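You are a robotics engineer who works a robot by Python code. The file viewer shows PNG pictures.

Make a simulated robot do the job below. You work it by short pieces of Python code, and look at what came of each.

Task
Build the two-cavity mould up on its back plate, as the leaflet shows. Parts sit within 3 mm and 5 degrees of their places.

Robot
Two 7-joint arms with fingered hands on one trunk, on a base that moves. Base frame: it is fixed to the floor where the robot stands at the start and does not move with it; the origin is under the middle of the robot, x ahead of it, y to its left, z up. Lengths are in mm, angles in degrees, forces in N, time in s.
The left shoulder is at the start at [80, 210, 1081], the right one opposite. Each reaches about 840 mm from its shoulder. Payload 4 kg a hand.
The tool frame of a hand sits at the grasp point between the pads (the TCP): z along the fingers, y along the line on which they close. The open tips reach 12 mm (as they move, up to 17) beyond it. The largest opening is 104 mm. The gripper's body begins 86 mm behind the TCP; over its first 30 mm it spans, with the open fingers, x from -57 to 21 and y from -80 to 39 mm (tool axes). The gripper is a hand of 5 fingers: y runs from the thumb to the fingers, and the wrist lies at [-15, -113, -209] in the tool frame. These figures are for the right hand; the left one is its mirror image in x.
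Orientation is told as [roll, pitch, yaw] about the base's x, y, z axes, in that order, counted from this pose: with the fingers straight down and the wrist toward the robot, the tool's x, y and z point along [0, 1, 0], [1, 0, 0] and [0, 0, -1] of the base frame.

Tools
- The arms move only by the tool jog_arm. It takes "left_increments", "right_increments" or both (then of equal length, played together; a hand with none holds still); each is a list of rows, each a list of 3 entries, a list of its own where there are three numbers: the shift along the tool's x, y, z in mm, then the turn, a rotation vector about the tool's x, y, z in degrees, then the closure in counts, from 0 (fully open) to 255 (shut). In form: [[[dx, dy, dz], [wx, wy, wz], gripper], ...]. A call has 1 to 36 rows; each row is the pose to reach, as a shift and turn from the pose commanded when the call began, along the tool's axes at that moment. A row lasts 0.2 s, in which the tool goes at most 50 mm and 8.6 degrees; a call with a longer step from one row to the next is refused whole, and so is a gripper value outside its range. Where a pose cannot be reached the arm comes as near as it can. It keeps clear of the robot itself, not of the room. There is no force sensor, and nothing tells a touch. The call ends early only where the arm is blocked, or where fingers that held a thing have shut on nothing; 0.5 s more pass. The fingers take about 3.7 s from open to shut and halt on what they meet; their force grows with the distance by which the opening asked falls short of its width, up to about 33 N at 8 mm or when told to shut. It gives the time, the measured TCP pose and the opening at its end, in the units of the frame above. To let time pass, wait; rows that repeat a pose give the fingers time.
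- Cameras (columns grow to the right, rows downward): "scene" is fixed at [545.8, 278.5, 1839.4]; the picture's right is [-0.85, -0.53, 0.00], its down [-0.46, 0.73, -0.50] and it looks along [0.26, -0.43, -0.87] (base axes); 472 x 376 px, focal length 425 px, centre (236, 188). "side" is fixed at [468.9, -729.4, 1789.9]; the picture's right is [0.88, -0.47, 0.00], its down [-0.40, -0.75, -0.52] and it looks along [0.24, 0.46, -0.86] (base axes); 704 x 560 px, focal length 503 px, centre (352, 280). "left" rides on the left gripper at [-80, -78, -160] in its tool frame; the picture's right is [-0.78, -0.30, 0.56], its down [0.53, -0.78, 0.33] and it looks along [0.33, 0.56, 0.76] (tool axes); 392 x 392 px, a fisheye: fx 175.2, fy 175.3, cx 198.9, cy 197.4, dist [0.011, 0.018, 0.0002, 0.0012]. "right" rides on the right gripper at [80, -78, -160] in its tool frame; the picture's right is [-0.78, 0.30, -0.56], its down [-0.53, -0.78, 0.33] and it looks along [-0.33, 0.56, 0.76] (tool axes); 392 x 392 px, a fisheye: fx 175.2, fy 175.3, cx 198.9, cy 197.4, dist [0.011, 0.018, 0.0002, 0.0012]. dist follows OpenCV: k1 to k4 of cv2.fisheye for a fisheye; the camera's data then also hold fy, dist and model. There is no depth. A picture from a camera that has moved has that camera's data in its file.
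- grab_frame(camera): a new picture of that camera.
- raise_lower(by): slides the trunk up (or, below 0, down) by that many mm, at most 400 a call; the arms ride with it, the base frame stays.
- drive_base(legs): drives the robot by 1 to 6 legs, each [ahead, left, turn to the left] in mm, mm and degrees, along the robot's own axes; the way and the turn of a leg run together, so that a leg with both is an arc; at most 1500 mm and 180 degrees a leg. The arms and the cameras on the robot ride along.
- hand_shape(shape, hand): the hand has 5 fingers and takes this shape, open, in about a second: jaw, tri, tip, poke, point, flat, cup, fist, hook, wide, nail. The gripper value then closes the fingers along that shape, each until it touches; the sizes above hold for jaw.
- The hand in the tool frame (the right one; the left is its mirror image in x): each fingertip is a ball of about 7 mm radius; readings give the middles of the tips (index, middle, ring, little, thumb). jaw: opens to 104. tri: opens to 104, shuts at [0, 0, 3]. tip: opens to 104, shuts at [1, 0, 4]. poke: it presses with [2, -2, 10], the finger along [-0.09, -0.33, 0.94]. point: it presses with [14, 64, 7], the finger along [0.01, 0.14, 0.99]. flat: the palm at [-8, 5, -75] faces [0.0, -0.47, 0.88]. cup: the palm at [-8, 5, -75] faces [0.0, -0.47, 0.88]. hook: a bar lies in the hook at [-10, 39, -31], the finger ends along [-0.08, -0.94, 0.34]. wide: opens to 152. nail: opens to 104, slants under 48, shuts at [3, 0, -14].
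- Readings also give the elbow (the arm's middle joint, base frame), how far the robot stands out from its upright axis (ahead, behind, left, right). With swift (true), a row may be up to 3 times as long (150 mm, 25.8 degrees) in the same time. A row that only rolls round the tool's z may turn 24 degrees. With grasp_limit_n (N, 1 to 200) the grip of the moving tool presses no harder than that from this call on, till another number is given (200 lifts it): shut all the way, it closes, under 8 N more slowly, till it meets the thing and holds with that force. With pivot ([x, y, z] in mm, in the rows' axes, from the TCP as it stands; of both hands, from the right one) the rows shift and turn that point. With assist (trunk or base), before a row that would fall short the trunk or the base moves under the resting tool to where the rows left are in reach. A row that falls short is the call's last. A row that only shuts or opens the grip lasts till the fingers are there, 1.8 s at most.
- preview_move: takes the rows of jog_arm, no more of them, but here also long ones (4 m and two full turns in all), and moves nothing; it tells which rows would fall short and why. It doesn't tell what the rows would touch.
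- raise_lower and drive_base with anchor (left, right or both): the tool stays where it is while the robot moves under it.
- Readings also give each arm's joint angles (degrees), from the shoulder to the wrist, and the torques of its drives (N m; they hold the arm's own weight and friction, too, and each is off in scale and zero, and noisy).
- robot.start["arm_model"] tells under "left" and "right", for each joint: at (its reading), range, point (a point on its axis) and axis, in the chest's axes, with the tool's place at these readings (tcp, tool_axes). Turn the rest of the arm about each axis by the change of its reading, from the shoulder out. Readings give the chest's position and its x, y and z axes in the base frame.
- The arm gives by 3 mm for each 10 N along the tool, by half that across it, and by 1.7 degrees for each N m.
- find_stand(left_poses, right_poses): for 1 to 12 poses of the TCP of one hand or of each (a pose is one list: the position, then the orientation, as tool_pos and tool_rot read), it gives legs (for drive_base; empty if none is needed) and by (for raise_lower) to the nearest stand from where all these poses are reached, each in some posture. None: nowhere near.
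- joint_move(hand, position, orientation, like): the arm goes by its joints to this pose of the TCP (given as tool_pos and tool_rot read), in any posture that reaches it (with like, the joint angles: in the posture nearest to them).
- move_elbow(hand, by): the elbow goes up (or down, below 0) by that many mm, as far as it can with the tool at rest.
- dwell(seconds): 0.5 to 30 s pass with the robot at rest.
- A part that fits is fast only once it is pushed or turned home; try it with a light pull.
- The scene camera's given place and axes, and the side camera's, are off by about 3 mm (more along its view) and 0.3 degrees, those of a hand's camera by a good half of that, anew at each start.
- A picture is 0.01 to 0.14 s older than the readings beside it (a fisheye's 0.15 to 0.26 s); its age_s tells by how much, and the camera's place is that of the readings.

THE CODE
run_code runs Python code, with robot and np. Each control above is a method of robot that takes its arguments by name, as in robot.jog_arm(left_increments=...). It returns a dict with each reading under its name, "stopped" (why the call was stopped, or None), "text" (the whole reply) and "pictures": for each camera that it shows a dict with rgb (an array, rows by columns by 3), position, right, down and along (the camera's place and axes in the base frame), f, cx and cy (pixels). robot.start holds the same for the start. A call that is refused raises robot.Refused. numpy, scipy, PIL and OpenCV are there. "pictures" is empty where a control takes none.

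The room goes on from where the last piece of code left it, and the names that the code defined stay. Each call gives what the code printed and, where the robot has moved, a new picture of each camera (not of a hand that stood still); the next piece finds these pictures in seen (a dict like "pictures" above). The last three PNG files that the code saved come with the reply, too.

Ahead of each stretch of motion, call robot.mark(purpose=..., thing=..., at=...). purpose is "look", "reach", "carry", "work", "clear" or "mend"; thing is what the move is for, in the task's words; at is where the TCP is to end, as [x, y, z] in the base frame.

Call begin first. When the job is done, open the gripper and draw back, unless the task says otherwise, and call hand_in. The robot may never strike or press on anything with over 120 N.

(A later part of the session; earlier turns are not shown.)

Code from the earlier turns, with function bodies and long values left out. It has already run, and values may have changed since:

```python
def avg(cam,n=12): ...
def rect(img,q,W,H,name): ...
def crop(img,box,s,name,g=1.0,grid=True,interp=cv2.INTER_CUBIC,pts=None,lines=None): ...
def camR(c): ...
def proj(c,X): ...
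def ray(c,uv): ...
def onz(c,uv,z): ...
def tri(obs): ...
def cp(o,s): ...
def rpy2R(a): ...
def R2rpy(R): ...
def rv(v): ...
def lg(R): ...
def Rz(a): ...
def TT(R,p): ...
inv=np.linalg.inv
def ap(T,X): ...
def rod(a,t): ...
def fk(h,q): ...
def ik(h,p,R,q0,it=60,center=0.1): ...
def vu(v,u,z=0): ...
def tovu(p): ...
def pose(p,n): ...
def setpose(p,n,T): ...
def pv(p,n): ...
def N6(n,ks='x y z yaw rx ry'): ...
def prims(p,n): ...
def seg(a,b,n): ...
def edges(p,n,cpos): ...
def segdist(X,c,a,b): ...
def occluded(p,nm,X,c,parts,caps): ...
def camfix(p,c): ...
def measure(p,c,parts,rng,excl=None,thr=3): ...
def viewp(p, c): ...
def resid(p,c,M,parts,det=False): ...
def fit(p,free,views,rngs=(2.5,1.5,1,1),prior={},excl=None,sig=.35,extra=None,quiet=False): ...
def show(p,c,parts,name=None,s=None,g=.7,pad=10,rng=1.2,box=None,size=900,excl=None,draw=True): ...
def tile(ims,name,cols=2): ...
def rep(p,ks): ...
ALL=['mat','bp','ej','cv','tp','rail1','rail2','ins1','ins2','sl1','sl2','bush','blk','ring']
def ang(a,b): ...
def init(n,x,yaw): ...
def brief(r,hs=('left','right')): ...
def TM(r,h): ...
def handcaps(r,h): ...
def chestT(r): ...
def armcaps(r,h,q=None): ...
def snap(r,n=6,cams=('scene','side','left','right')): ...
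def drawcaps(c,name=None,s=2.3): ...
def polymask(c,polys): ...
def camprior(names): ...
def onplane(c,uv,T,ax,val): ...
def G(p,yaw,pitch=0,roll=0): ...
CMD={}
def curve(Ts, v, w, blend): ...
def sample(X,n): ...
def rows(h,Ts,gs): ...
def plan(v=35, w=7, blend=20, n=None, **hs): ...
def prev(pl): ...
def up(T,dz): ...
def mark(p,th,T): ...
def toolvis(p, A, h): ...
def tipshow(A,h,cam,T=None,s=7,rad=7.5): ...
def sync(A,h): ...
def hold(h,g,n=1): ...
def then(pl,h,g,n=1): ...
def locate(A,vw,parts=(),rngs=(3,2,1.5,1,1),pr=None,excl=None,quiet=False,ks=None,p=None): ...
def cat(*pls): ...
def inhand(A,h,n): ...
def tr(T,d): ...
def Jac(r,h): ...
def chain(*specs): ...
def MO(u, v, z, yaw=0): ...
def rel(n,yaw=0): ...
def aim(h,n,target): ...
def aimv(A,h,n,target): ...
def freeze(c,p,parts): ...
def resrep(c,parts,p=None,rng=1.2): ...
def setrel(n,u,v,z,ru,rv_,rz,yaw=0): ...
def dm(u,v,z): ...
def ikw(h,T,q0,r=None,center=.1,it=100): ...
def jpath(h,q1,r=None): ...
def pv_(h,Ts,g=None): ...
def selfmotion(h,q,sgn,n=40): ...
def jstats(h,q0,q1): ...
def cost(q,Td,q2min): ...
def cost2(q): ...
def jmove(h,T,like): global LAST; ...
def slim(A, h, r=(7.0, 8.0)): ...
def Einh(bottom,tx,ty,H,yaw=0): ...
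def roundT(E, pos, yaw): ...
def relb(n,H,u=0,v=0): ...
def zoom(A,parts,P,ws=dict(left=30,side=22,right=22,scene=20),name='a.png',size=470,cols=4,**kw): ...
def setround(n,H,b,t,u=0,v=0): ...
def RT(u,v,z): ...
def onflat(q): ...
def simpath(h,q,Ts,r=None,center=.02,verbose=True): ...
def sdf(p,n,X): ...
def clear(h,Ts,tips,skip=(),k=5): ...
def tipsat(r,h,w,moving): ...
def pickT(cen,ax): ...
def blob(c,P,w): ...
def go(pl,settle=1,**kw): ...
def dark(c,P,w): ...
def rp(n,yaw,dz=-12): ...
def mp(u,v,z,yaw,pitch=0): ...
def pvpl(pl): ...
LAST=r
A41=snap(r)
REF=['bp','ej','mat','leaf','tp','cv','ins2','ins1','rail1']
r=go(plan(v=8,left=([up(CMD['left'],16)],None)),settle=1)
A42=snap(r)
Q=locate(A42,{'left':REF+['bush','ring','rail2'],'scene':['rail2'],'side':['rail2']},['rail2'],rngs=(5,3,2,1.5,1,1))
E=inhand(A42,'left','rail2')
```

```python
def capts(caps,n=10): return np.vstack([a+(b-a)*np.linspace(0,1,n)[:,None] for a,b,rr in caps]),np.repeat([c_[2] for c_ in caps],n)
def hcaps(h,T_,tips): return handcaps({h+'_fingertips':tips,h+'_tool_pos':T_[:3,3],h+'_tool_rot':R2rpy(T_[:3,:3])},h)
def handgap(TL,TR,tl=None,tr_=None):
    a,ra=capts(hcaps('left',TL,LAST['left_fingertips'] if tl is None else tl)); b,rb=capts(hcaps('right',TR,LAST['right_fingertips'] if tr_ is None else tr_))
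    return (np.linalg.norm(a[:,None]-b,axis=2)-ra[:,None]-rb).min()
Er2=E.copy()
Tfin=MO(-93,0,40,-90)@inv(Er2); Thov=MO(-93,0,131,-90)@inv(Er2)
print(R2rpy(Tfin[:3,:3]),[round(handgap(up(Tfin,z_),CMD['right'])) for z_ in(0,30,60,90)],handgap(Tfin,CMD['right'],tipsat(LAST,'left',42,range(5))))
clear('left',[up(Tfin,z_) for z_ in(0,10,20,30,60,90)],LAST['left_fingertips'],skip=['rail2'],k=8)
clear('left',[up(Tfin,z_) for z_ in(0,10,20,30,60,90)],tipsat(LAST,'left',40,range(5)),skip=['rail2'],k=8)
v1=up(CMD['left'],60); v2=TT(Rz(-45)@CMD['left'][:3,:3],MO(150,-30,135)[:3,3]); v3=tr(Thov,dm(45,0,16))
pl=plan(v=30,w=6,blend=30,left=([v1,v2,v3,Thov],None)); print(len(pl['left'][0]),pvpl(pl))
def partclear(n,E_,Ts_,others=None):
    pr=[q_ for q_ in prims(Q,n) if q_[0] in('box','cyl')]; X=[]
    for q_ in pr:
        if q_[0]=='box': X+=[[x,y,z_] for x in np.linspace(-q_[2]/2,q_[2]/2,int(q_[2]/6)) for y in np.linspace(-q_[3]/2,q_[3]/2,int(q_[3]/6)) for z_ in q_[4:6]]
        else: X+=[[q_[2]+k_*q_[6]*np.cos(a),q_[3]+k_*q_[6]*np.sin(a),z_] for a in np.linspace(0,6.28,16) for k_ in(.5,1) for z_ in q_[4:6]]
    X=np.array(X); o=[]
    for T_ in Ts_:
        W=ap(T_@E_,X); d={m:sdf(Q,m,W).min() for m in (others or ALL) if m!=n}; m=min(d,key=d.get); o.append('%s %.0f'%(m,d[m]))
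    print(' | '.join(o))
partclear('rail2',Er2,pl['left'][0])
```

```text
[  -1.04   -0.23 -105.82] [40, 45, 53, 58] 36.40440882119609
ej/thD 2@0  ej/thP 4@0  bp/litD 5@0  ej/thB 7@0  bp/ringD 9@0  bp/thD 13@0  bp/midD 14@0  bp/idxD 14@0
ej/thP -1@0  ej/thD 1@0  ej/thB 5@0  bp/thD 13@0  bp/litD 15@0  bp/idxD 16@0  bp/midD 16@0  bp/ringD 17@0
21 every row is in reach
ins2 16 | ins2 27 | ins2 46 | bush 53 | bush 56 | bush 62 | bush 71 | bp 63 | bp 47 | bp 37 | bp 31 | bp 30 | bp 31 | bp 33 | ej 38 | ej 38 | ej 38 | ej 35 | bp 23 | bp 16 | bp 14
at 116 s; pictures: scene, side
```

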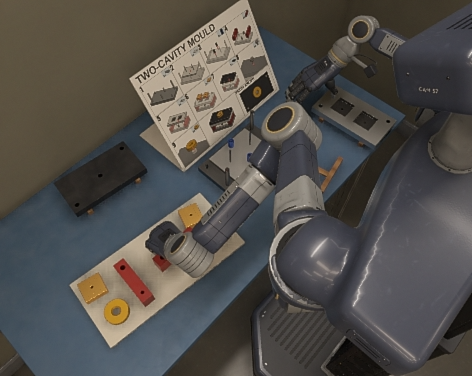

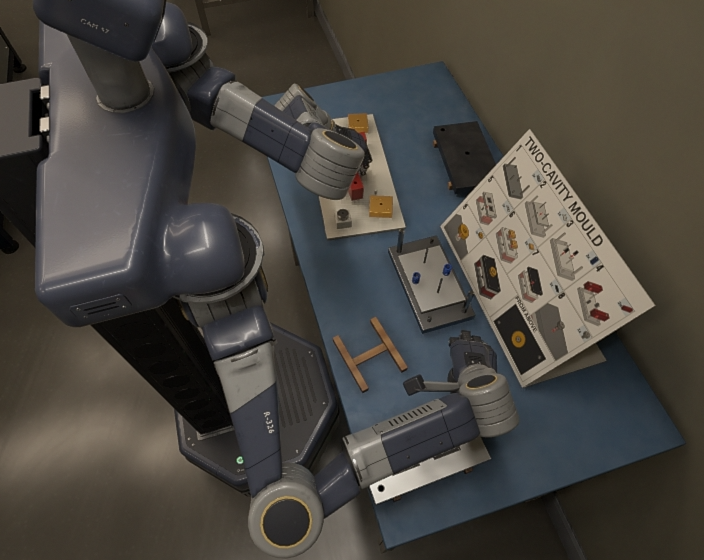

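```python
r=go(pl,settle=2)
A43=snap(r); slim(A43,'left'); setpose(Q,'rail2',TM(r,'left')@Er2)
Q=locate(A43,{'left':REF,'right':REF},[],rngs=(5,3,2,1.5,1,1))
setpose(Q,'rail2',toolvis(Q,A43,'left')@Er2)
Q=locate(A43,{'left':REF+['rail2'],'right':REF+['rail2'],'scene':['rail2'],'side':['rail2']},['rail2'])
E=inhand(A43,'left','rail2'); D=rel('rail2',-90)
def holes(n,hs,H):
    D=inv(pose(Q,'bp'))@pose(Q,n)
    for (x,y),(u,v) in hs:
        b=ap(D,[x,y,-H]); t=ap(D,[x,y,0]); print('  hole for',(u,v),'bottom du %.2f dv %.2f z %.2f   top du %.2f dv %.2f'%(b[0]-u,-b[1]-v,b[2],t[0]-u,-t[1]-v))
HR2=[((40,0),(-93,40)),((-40,0),(-93,-40))]
holes('rail2',HR2,40)
zoom(A43,['rail2','bp','ej'],MO(-93,0,80)[:3,3],ws=dict(left=70,right=60,side=45,scene=40),size=700,rng=0,cols=2)
```

```text
t 121.0 stopped None base [436.5, -133.7, -11.1] chest [440.2, -137.5, 1239.0]
left [875.7, -392.3, 954.6] [-1.3, -0.2, -105.6] w 22.8 jaw 
  tips [[-5.5, 19.9, 3.2], [10.5, 20.0, 3.4], [26.8, 18.6, 0.9], [42.3, 17.2, -12.3], [0.6, -19.6, 3.2]] 
  q [-59.8, 87.7, 103.9, 57.1, -57.9, -81.5, -98.4] tau [0.53, 18.12, -4.29, -0.47, 1.25, -0.34, 0.11] elbow [637.2, -230.5, 1234.7]
   left meas-cmd [-1.2   1.89 -2.32] [0.1  0.24 0.21]
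!! ["left joints allow a turn about the tool's z of: [40.0, -160.0]"]
fit n [1033, 1404] rms px [0.175, 0.209]
  L43 [ 1.85 -0.31  0.1   0.02  0.05 -0.08] sd [0.17 0.14 0.07 0.01 0.02 0.03]
  R43 [ 0.1  -0.65  0.96  0.02 -0.02  0.02] sd [0.09 0.08 0.05 0.01 0.01 0.02]
  tool left [ 874.75 -391.96  953.12] [  -1.16   -0.34 -105.65] vis-cmd [-2.14  2.23 -3.8 ] [-0.07  0.14  0.17]
  tool right [ 788.59 -529.54  904.27] [-0.02 -0.14 54.08] vis-cmd [ 0.27  0.62 -0.73] [ 0.11 -0.1   0.08]
fit n [1124, 1510, 59, 111] rms px [0.182, 0.192, 0.244, 0.148]
  rail2 [ 874.2  -392.15  966.48  -12.26    0.49    0.13] sd [0.09 0.09 0.1  0.11 0.15 0.13]
  L43 [ 1.77 -0.35  0.1   0.01  0.05 -0.07] sd [0.15 0.12 0.07 0.01 0.02 0.03]
  R43 [ 0.09 -0.68  0.93  0.01 -0.01  0.02] sd [0.09 0.08 0.05 0.01 0.01 0.01]
  tool left [ 874.76 -391.99  953.15] [  -1.17   -0.33 -105.65] vis-cmd [-2.14  2.2  -3.77] [-0.06  0.14  0.17]
  tool right [ 788.56 -529.5   904.29] [-0.02 -0.14 54.09] vis-cmd [ 0.24  0.66 -0.71] [ 0.1  -0.1   0.09]
in hand rail2 [ -0.76   0.39 -13.32] tilt [-1.01  0.81] xdir -3.39
rail2 u -91.42 v -2.19 z 127.18 rot about u 0.12 v 0.49 z -1.01
  hole for (-93, 40) bottom du 1.21 dv -2.28 z 87.09   top du 0.87 dv -2.19
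  hole for (-93, -40) bottom du 2.63 dv -2.26 z 87.27   top du 2.28 dv -2.18
at 121 s; pictures: scene, left, side, a.png
```

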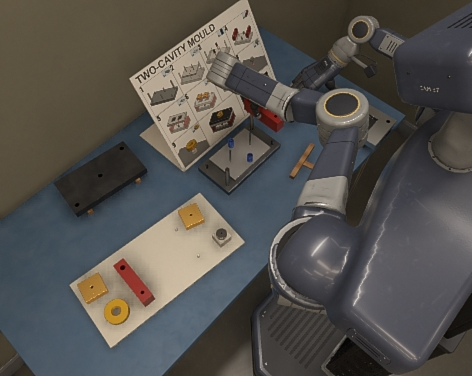

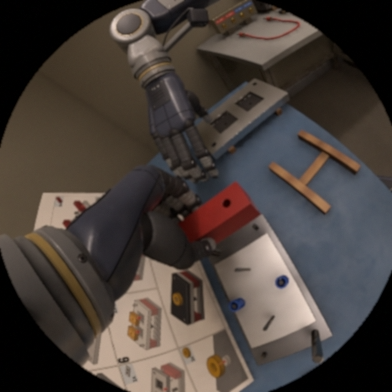

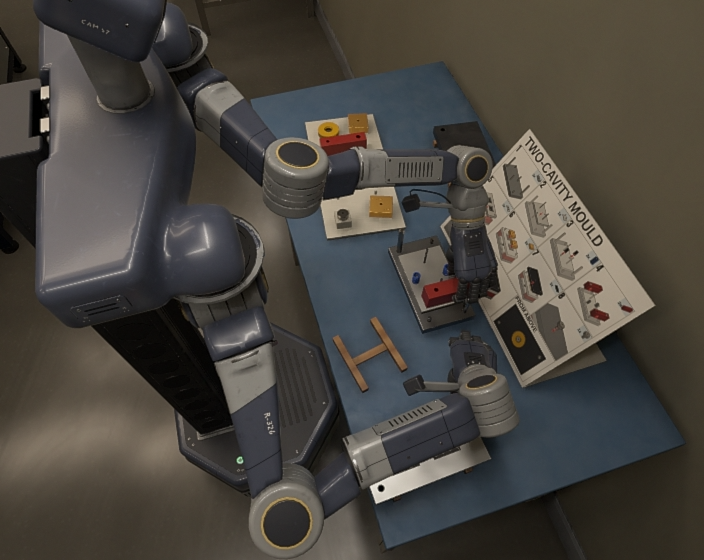

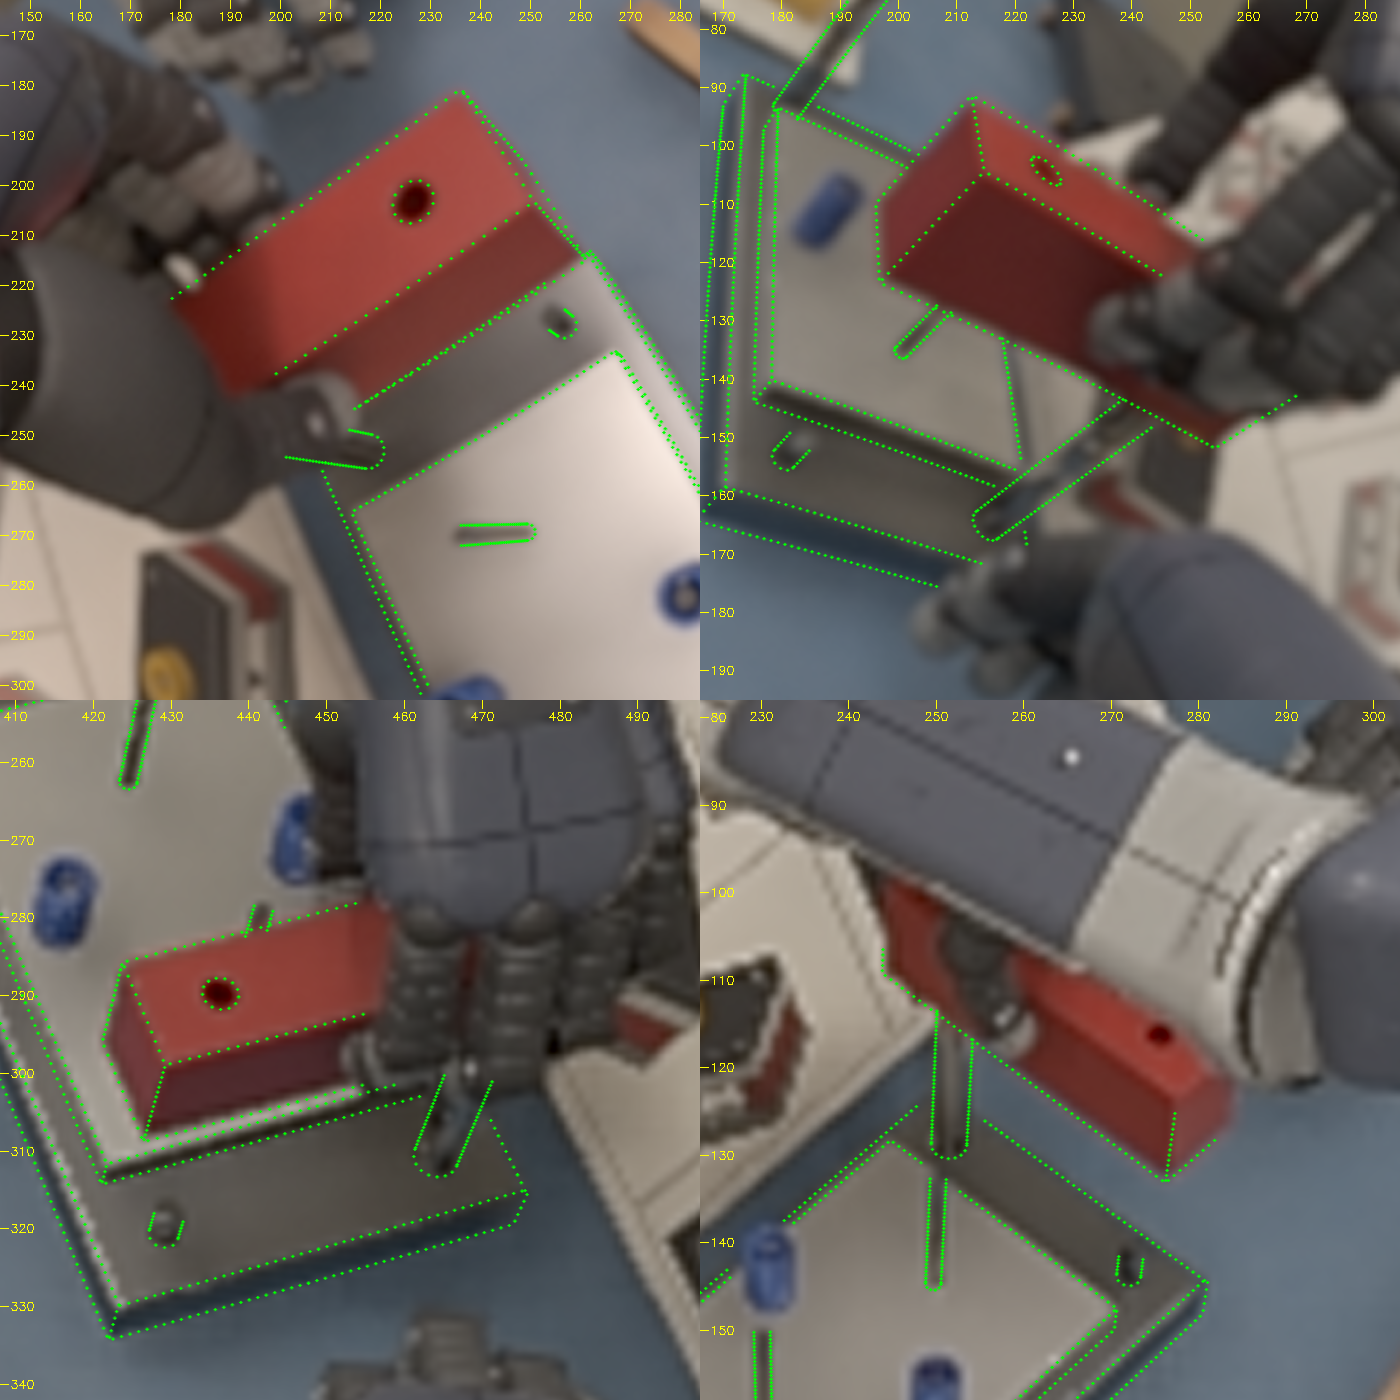

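```python
def meas(n,h,E_,hs,H,yaw,cams=('left','right','scene','side'),zm=None,quiet=True,ws=None,extra=('bp','ej')):
    global Q
    A=snap(LAST); slim(A,h)
    hc=[c_ for c_ in cams if c_ in CMD]
    Q=locate(A,{c_:REF for c_ in hc},[],rngs=(4,3,2,1.5,1,1),quiet=True,p={**Q,n+'.z':Q[n+'.z']})
    setpose(Q,n,toolvis(Q,A,h)@E_)
    Q=locate(A,{c_:(REF if c_ in hc else [m for m in extra])+[n] for c_ in cams},[n],quiet=quiet,ks='x y z yaw rx ry')
    Tv=toolvis(Q,A,h); print('vis-cmd',Tv[:3,3]-CMD[h][:3,3],lg(Tv[:3,:3]@CMD[h][:3,:3].T))
    E_=inhand(A,h,n); rel(n,yaw); holes(n,hs,H)
    if zm: zoom(A,[n]+list(extra),pose(Q,n)[:3,3]-[0,0,H],ws=ws or dict(left=70,right=60,side=45,scene=40),size=600,rng=0,cols=2)
    return A,E_
T1=aimv(A43,'left','rail2',MO(-93,0,120.5,-90))
r=go(plan(v=5,left=([T1],None)),settle=2)
A44,Er2=meas('rail2','left',E,HR2,40,-90)
```

```text
t 122.3 stopped None base [436.5, -133.7, -11.1] chest [440.2, -137.5, 1239.0]
left [879.0, -396.3, 946.9] [-0.9, -0.4, -104.7] w 22.2 jaw 
  tips [[-5.5, 19.9, 3.2], [11.3, 18.8, 4.1], [26.1, 18.1, 0.1], [42.7, 16.9, -11.8], [0.6, -19.6, 3.2]] 
  q [-59.4, 86.9, 104.1, 56.0, -57.2, -80.1, -97.9] tau [0.48, 17.79, -3.94, -0.62, 1.27, -0.27, 0.04] elbow [634.8, -234.4, 1228.7]
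   left meas-cmd [ 0.26 -0.03 -3.34] [ 0.31 -0.07  0.1 ]
!! ["left joints allow a turn about the tool's z of: [40.0, -160.0]"]
vis-cmd [-0.7   0.86 -2.66] [ 0.22 -0.03 -0.04]
in hand rail2 [ -0.7    0.36 -13.01] tilt [-1.47  0.65] xdir -3.5
rail2 u -94.09 v 1.70 z 121.30 rot about u -0.56 v 0.13 z -0.09
  hole for (-93, 40) bottom du -1.07 dv 2.09 z 81.69   top du -1.15 dv 1.70
  hole for (-93, -40) bottom du -0.93 dv 2.10 z 80.91   top du -1.02 dv 1.71
at 122 s; pictures: scene, left, side
```

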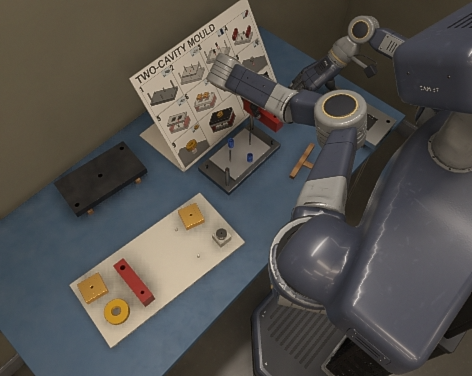

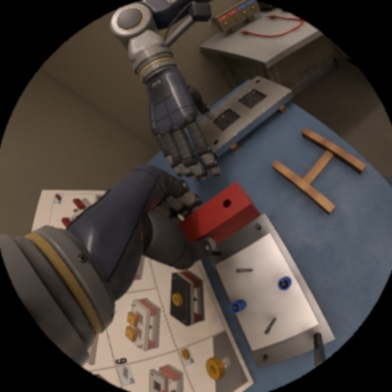

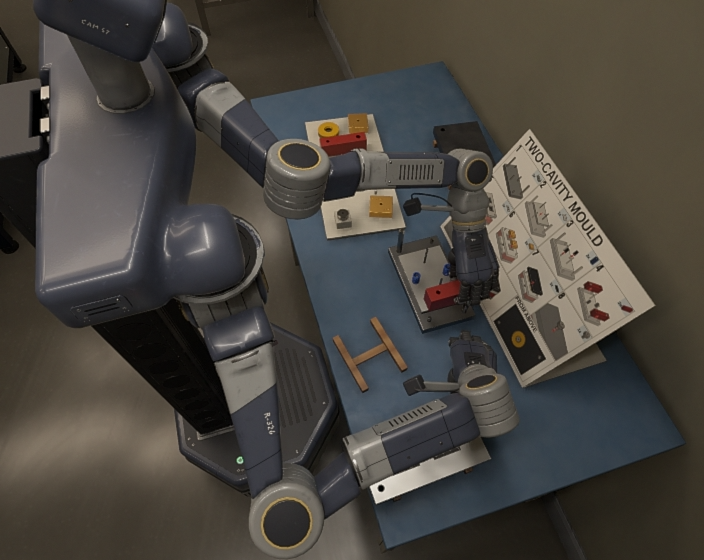

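```python
T1=aimv(A44,'left','rail2',MO(-93-.15,.3,119.3,-90))
r=go(plan(v=5,left=([T1],None)),settle=1)
A45,Er2=meas('rail2','left',Er2,HR2,40,-90)
```

```text
t 123.6 stopped None base [436.5, -133.7, -11.1] chest [440.2, -137.5, 1239.0]
left [878.8, -394.4, 945.2] [-1.3, -0.6, -104.8] w 22.2 jaw 
  tips [[-5.5, 19.9, 3.2], [11.3, 18.8, 4.1], [26.1, 18.1, 0.1], [42.9, 16.2, -12.5], [0.6, -19.6, 3.2]] 
  q [-59.3, 86.7, 104.4, 56.2, -56.9, -80.4, -98.2] tau [0.44, 18.26, -3.72, -0.32, 1.32, -0.31, 0.05] elbow [638.1, -234.3, 1228.2]
   left meas-cmd [ 1.39  0.68 -3.04] [ 0.23 -0.2  -0.1 ]
!! ["left joints allow a turn about the tool's z of: [40.0, -160.0]"]
vis-cmd [-0.84  1.16 -2.62] [ 0.04 -0.14 -0.15]
in hand rail2 [ -0.79   0.11 -12.82] tilt [-1.65  0.11] xdir -3.46
rail2 u -92.59 v -0.01 z 119.15 rot about u -0.29 v -0.72 z -0.15
  hole for (-93, 40) bottom du -0.20 dv 0.19 z 79.36   top du 0.30 dv -0.01
  hole for (-93, -40) bottom du 0.01 dv 0.20 z 78.95   top du 0.51 dv -0.01
at 124 s; pictures: scene, side
```

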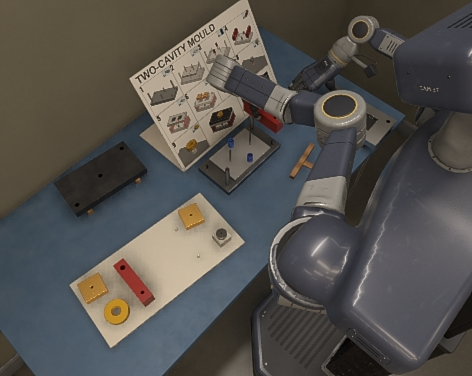

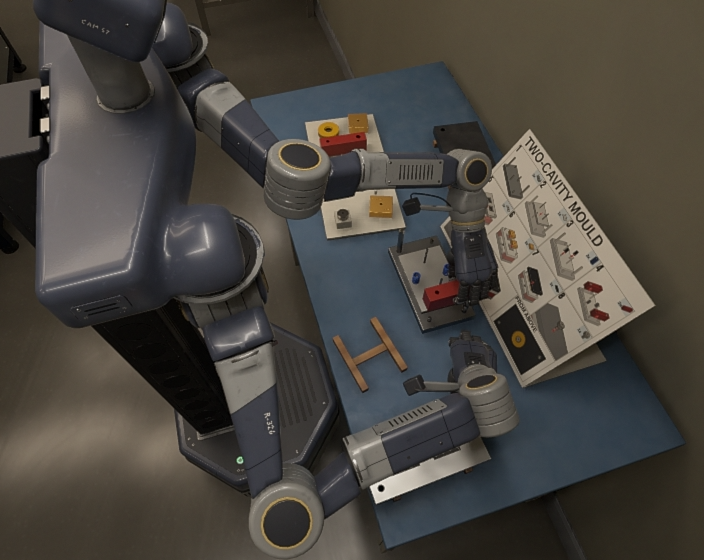

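```python
T1=aimv(A45,'left','rail2',MO(-93,0,109,-90))
r=go(plan(v=4,left=([T1],None)),settle=1)
A46,Er2=meas('rail2','left',Er2,HR2,40,-90)
```

```text
t 125.0 stopped None base [436.5, -133.7, -11.1] chest [440.3, -137.7, 1239.0]
left [877.4, -393.6, 934.8] [-2.2, 0.0, -104.5] w 22.3 jaw 
  tips [[-5.5, 19.9, 3.2], [11.3, 18.8, 4.1], [26.2, 19.2, 0.7], [43.5, 16.9, -11.3], [0.6, -19.6, 3.2]] 
  q [-58.6, 85.4, 104.4, 54.4, -56.9, -79.7, -96.9] tau [0.75, 18.23, -4.0, 0.43, 1.07, -0.41, 0.09] elbow [642.3, -229.9, 1222.8]
   left meas-cmd [ 0.09  1.71 -3.28] [0.28 0.37 0.05]
!! ["left joints allow a turn about the tool's z of: [40.0, -160.0]"]
vis-cmd [-0.61  1.29 -3.37] [0.2  0.32 0.02]
in hand rail2 [ -0.57  -0.16 -12.9 ] tilt [-1.7   0.11] xdir -3.0
rail2 u -92.59 v 0.54 z 108.32 rot about u 0.42 v 0.07 z -0.28
  hole for (-93, 40) bottom du 0.26 dv 0.24 z 68.03   top du 0.21 dv 0.54
  hole for (-93, -40) bottom du 0.66 dv 0.25 z 68.62   top du 0.61 dv 0.54
at 125 s; pictures: scene, left, side
```

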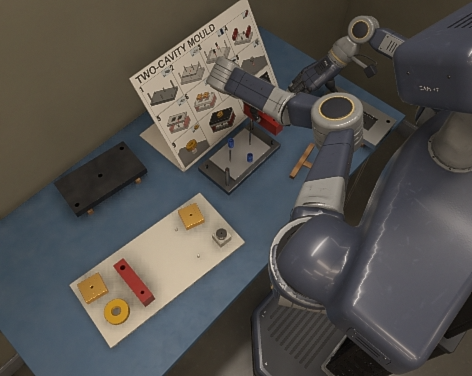

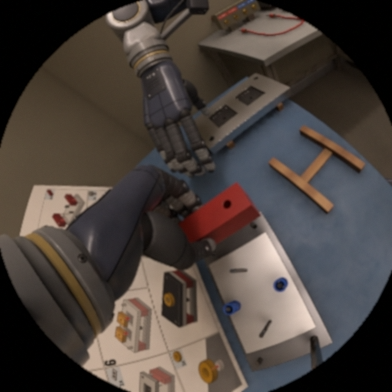

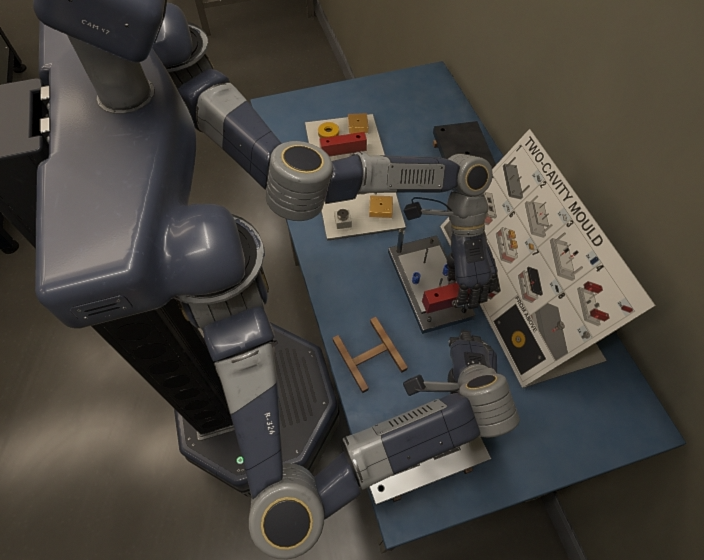

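```python
T1=aimv(A46,'left','rail2',MO(-93,0.1,57,-90)@TT(rv([0,-.1,0]),[0,0,0]))
r=go(plan(v=8,left=([T1],None)),settle=1)
A47,Er2=meas('rail2','left',Er2,HR2,40,-90,zm=1)
```

```text
t 127.1 stopped None base [436.5, -133.7, -11.1] chest [440.0, -137.6, 1239.5]
left [878.0, -395.1, 885.3] [-1.4, -0.1, -104.3] w 21.8 jaw 
  tips [[-5.5, 19.9, 3.2], [11.3, 18.8, 4.1], [27.9, 19.0, -0.8], [43.0, 18.2, -11.6], [-0.8, -19.7, 2.7]] 
  q [-57.3, 80.1, 106.8, 50.8, -54.0, -74.6, -99.4] tau [1.02, 17.8, -3.72, -0.02, 1.19, -0.2, 0.04] elbow [646.6, -225.5, 1194.0]
   left meas-cmd [ 1.09  0.56 -1.46] [ 0.16  0.12 -0.03]
!! ["left joints allow a turn about the tool's z of: [30.0, -70.0]"]
vis-cmd [ 0.05  1.45 -1.78] [ 0.17  0.28 -0.07]
in hand rail2 [ -0.92  -0.04 -12.91] tilt [-1.63  0.38] xdir -2.85
rail2 u -92.81 v 0.35 z 58.61 rot about u -0.09 v 0.25 z -0.24
  hole for (-93, 40) bottom du 0.20 dv 0.41 z 18.67   top du 0.02 dv 0.35
  hole for (-93, -40) bottom du 0.53 dv 0.41 z 18.55   top du 0.36 dv 0.35
at 127 s; pictures: scene, left, side, a.png
```

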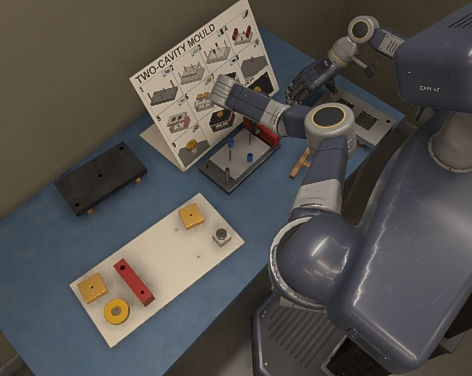

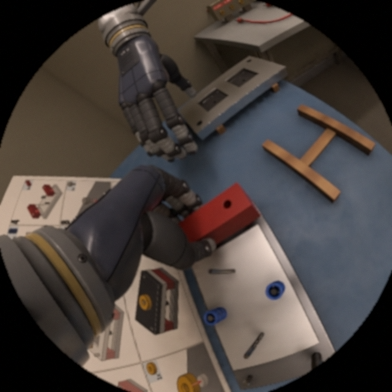

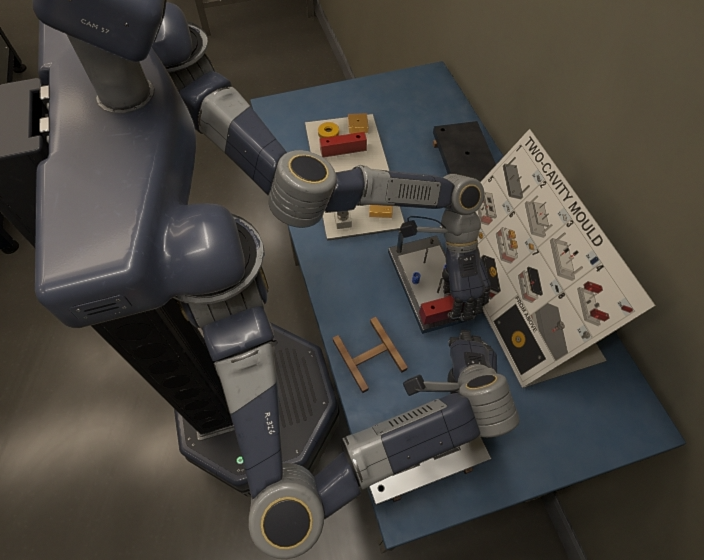

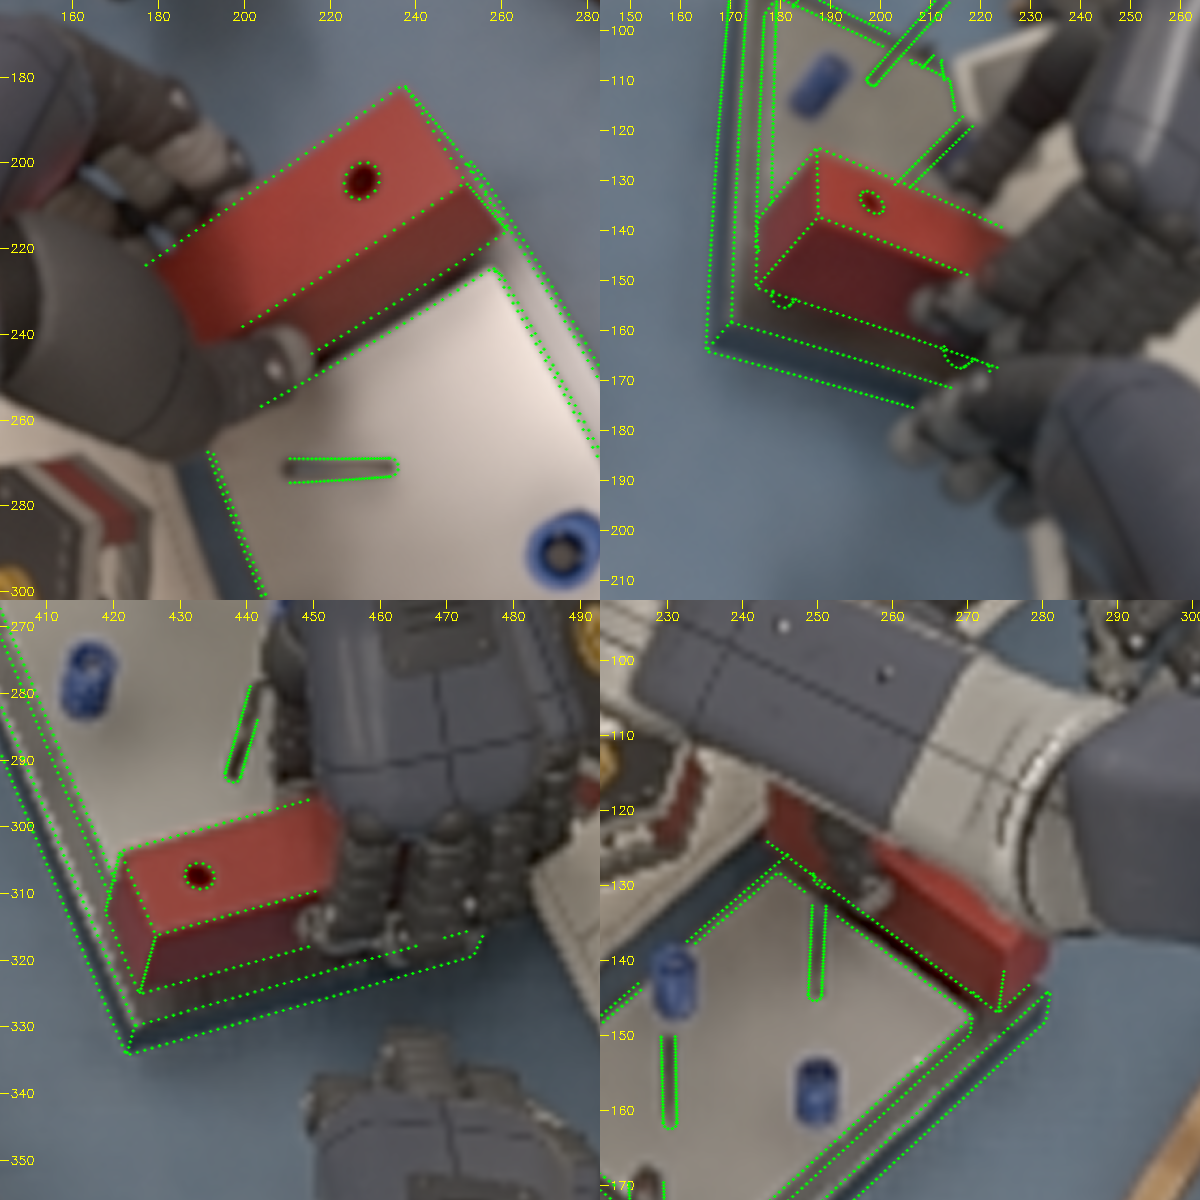

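```python
T1=aimv(A47,'left','rail2',MO(-93,0.2,39.3,-90))
r=go(plan(v=5,left=([T1],None)),settle=1)
A48,Er2=meas('rail2','left',Er2,HR2,40,-90,zm=1)
```

```text
t 128.8 stopped None base [436.5, -133.7, -11.1] chest [438.9, -137.7, 1240.1]
left [877.1, -394.6, 866.3] [-1.3, -0.2, -104.3] w 21.8 jaw 
  tips [[-5.5, 19.9, 3.2], [11.3, 18.8, 4.1], [27.5, 19.0, -0.7], [43.0, 18.2, -11.6], [-0.8, -19.7, 2.7]] 
  q [-56.7, 77.9, 107.2, 49.1, -52.6, -72.8, -99.9] tau [0.01, 15.76, -2.62, 0.44, 0.53, -0.72, 0.08] elbow [647.6, -225.4, 1183.7]
   left meas-cmd [ 0.41  1.27 -1.15] [ 0.26 -0.08 -0.28]
!! ["left joints allow a turn about the tool's z of: [30.0, -70.0]"]
vis-cmd [-0.86  1.4  -1.1 ] [ 0.22  0.07 -0.27]
in hand rail2 [ -0.72  -0.27 -13.02] tilt [-1.59  0.49] xdir -2.68
rail2 u -93.02 v -0.51 z 40.09 rot about u -0.16 v 0.20 z -0.36
  hole for (-93, 40) bottom du -0.14 dv -0.39 z 0.20   top du -0.28 dv -0.51
  hole for (-93, -40) bottom du 0.37 dv -0.39 z -0.02   top du 0.23 dv -0.51
at 129 s; pictures: scene, left, side, a.png
```

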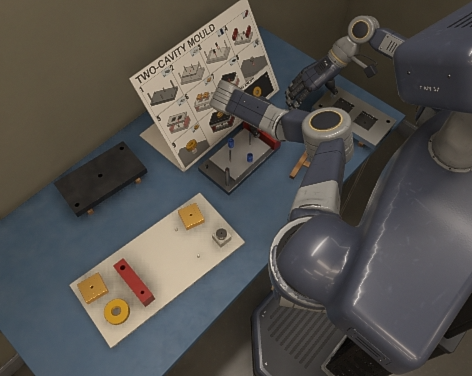

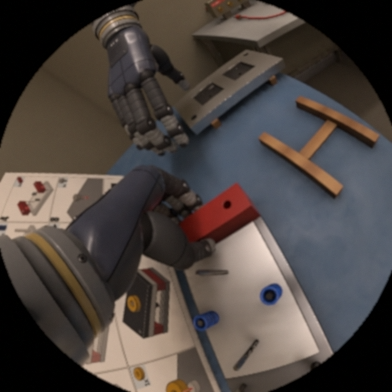

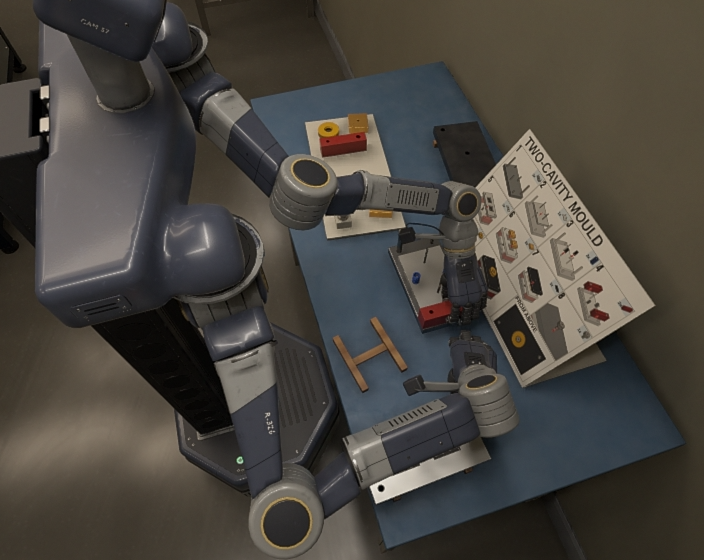

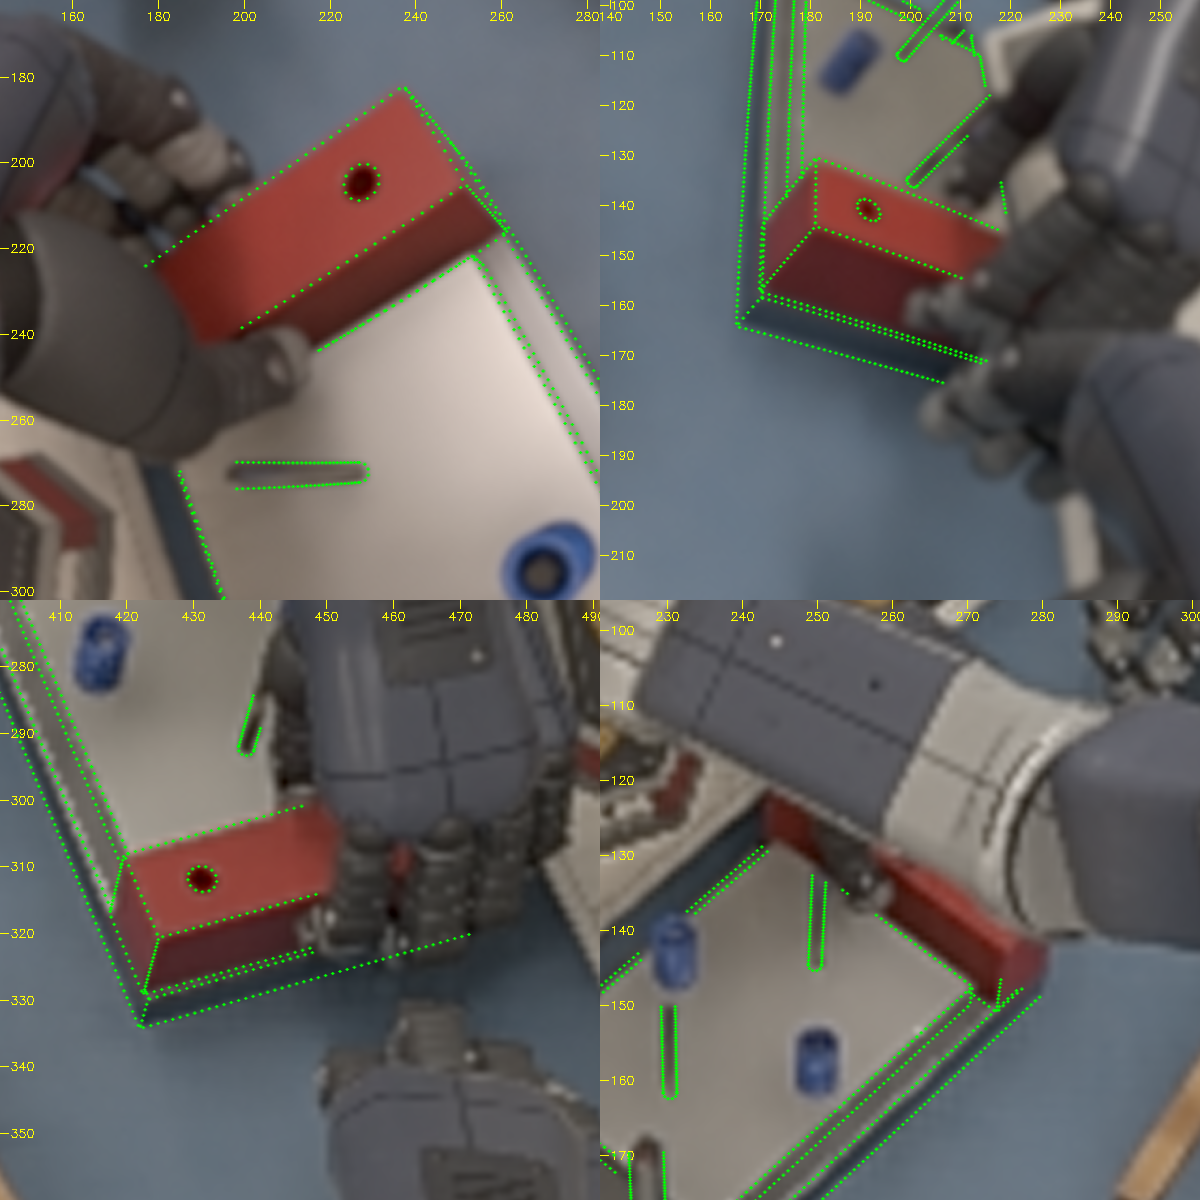

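```python
setrel('rail2',-93,0,40,0,0,0,-90)
Tu=up(CMD['left'],95)
def dense(Ts_,v=120,w=25):
    o=[]
    for a,b in zip(Ts_[:-1],Ts_[1:]):
        d=lg(b[:3,:3]@a[:3,:3].T); n=int(np.ceil(max(np.linalg.norm(b[:3,3]-a[:3,3])/v,np.linalg.norm(d)/w,1)))
        o+=[TT(rv(d*t)@a[:3,:3],a[:3,3]*(1-t)+b[:3,3]*t) for t in np.arange(1,n+1)/n]
    return o
y1=Q['rail1.yaw']
for nm,seq in dict(a=[Tu,rp('rail1',y1-90,60),rp('rail1',y1-90,-13),rp('rail1',y1-90,40),G(vu(880,150,975),-10),mp(93,0,120,76),mp(93,0,27,76)],
                   b=[Tu,G(vu(880,100,975),-10),rp('rail1',y1+90,60),rp('rail1',y1+90,-13),rp('rail1',y1+90,40),G(vu(880,150,975),-10),mp(93,0,120,-104),mp(93,0,27,-104)]).items():
    d_=dense([CMD['left']]+seq); print(nm,len(d_),pv_('left',d_))
    simpath('left',LAST['left_joint angles'],seq)
```

```text
a 17 left hand would fall short: row 16, 17 (row 16: joint 6, 7 at its end (1 is at the shoulder); short by 8.0 mm and 50.0 degrees; another posture of the arm reaches the last pose; with assist the robot looks for a place from which the rows are in reach)
    [-60.  86. 100.  57. -54. -83. -95.] err 0.0 margin 32 elbow [ 666. -110. 1224.]
    [   1.   82.  101.   72.  -78. -114. -168.] err 0.3 margin 0 elbow [ 832.  145. 1202.]
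    [   4.   76.  107.   65.  -76. -105. -168.] err 0.0 margin 2 elbow [ 827.  159. 1172.]
    [   2.   82.  105.   70.  -80. -110. -168.] err 0.0 margin 4 elbow [ 832.  150. 1204.]
    [-57. 102. 112. 126. -45. -56. -87.] err 0.0 margin 4 elbow [ 677.  -96. 1308.]
    [ -70.   82.   92.   62. -121.  -88.   97.] err 0.0 margin 9 elbow [ 616. -126. 1198.]
    [ -68.   71.   93.   54. -113.  -84.  105.] err 0.0 margin 27 elbow [ 624. -109. 1142.]
b 20 every row is in reach
    [-60.  86. 100.  57. -54. -83. -95.] err 0.0 margin 32 elbow [ 666. -110. 1224.]
    [-74.  86. 103. 125. -47. -61. -62.] err 0.0 margin 22 elbow [ 598. -133. 1223.]
    [-45.  80. 105. 106. -94. -45.  31.] err 0.0 margin 22 elbow [ 729.  -64. 1193.]
    [-45.  69. 111.  99. -87. -42.  36.] err 0.0 margin 36 elbow [ 719.  -55. 1140.]
    [-46.  73. 104. 104. -89. -48.  32.] err 0.0 margin 37 elbow [ 719.  -62. 1157.]
    [-65.  67.  94. 126. -38. -80. -58.] err 0.0 margin 21 elbow [ 633. -100. 1126.]
    [ -51.   71.   81.   79.  -35. -111. -111.] err 0.0 margin 4 elbow [ 698.  -70. 1137.]
    [ -50.   63.   89.   72.  -31. -100. -116.] err 0.0 margin 5 elbow [ 691.  -58. 1104.]
at 129 s; pictures: scene, side
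```

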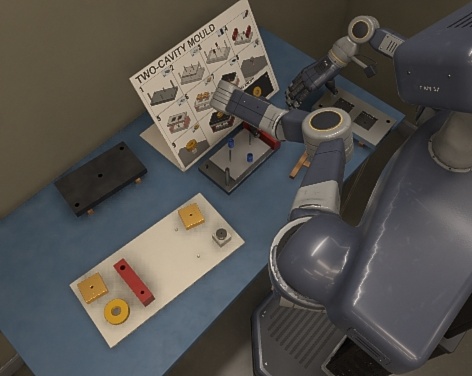

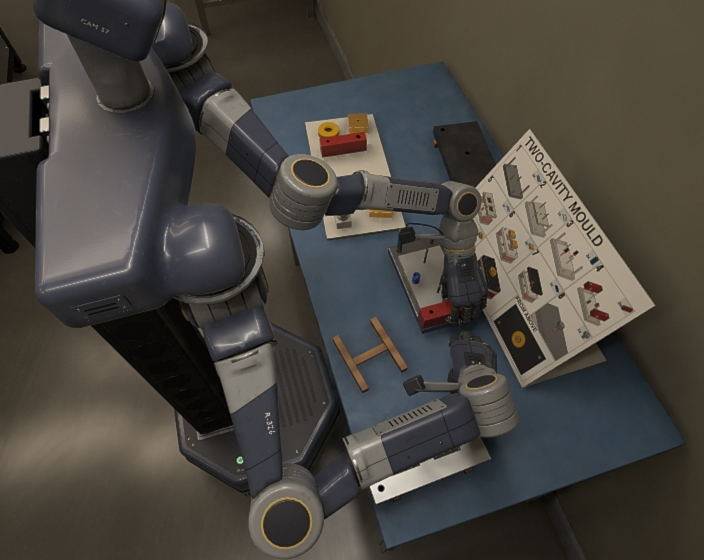

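```python
for nm,seq in dict(a1=[Tu,rp('rail1',y1-90,50),rp('rail1',y1-90,-13),rp('rail1',y1-90,30),G(vu(870,130,960),-70),G(vu(880,30,975),0),mp(93,0,120,76),mp(93,0,27,76)],
                   a2=[Tu,rp('rail1',y1-90,50),rp('rail1',y1-90,-13),rp('rail1',y1-90,30),G(vu(870,100,940),-90),G(vu(850,0,975),-10),mp(93,0,120,76),mp(93,0,27,76)],
                   a3=[Tu,rp('rail1',y1-90,50),rp('rail1',y1-90,-13),rp('rail1',y1-90,30),G(vu(800,150,940),-40),G(vu(850,30,975),30),mp(93,0,120,76),mp(93,0,27,76)],
                   a4=[Tu,G(vu(900,100,950),-40),rp('rail1',y1-80,50),rp('rail1',y1-90,20),rp('rail1',y1-90,-13),rp('rail1',y1-90,10),G(vu(870,280,910),-40),G(vu(880,30,975),40),mp(93,0,120,76),mp(93,0,27,76)],
                   ).items():
    d_=dense([CMD['left']]+seq); print(nm,len(d_),pv_('left',d_))
r_=robot.preview_move(left_increments=rows('left',dense([CMD['left'],Tu,rp('rail1',y1-90,50),rp('rail1',y1-90,-13)]),[150]*7)); print(r_['text'][:1200]); print(r_.keys())
```

```text
a1 18 left hand would fall short: row 17, 18 (row 17: joint 6, 7 at its end (1 is at the shoulder); short by 4.0 mm and 51.0 degrees; another posture of the arm reaches the last pose; with assist the robot looks for a place from which the rows are in reach)
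a2 19 left hand would fall short: row 18, 19 (row 18: joint 6, 7 at its end (1 is at the shoulder); short by 5.0 mm and 50.0 degrees; another posture of the arm reaches the last pose; with assist the robot looks for a place from which the rows are in reach)
a3 17 left hand would fall short: row 16, 17 (row 16: joint 6, 7 at its end (1 is at the shoulder); short by 9.0 mm and 48.0 degrees; another posture of the arm reaches the last pose; with assist the robot looks for a place from which the rows are in reach)
a4 20 left hand would fall short: row 19, 20 (row 19: joint 6, 7 at its end (1 is at the shoulder); short by 8.0 mm and 50.0 degrees; another posture of the arm reaches the last pose; with assist the robot looks for a place from which the rows are in reach)
every row is in reach
left fingertips at the last pose, as now bent (base frame): [[903.0, 132.0, 851.0], [920.0, 128.0, 851.0], [935.0, 124.0, 855.0], [951.0, 120.0, 867.0], [920.0, 169.0, 852.0]]
dict_keys(['stopped', 'text', 'every row is in reach', 'left fingertips at the last pose, as now bent (base frame)', 'pictures'])
at 129 s; pictures: scene, side
```

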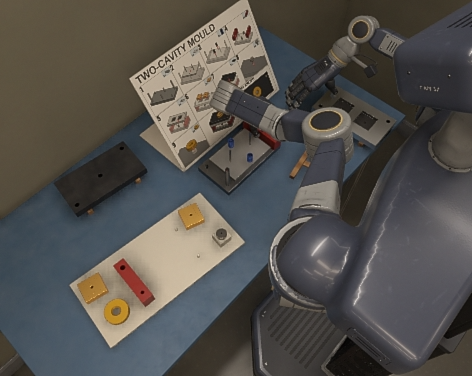

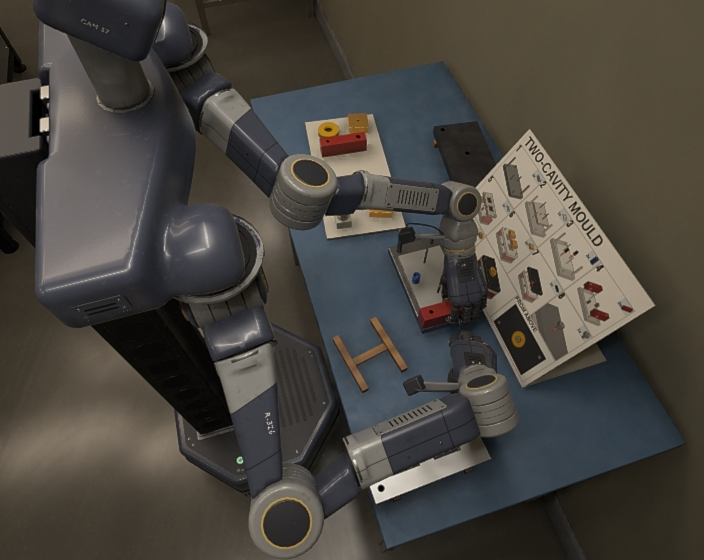

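```python
REF=['bp','ej','mat','leaf','tp','cv','ins2','ins1','rail2']
Th=rp('rail1',y1+90,38)
pl=plan(v=40,w=7.6,blend=25,left=([Tu,G(vu(880,100,975),-10),Th],[(0,155),(.4,155),(.8,120),(1,120)]))
print(len(pl['left'][0]),pvpl(pl)); clear('left',pl['left'][0][3:],tipsat(LAST,'left',42,range(5)),k=6)
clear('left',[rp('rail1',y1+90,z_) for z_ in(30,10,-13)],tipsat(LAST,'left',52,range(5)),skip=['rail1'],k=6)
```

```text
28 every row is in reach
rail1/thD 27@24  rail1/idxD 27@23  rail1/midD 28@24  rail1/ringD 31@24  bp/ringD 36@0  ej/thD 38@0
ring/midD 6@2  ring/ringD 6@2  mat/thD 13@2  ring/idxD 13@2  mat/idxD 14@2  mat/midD 14@2
at 129 s; pictures: scene, side
```

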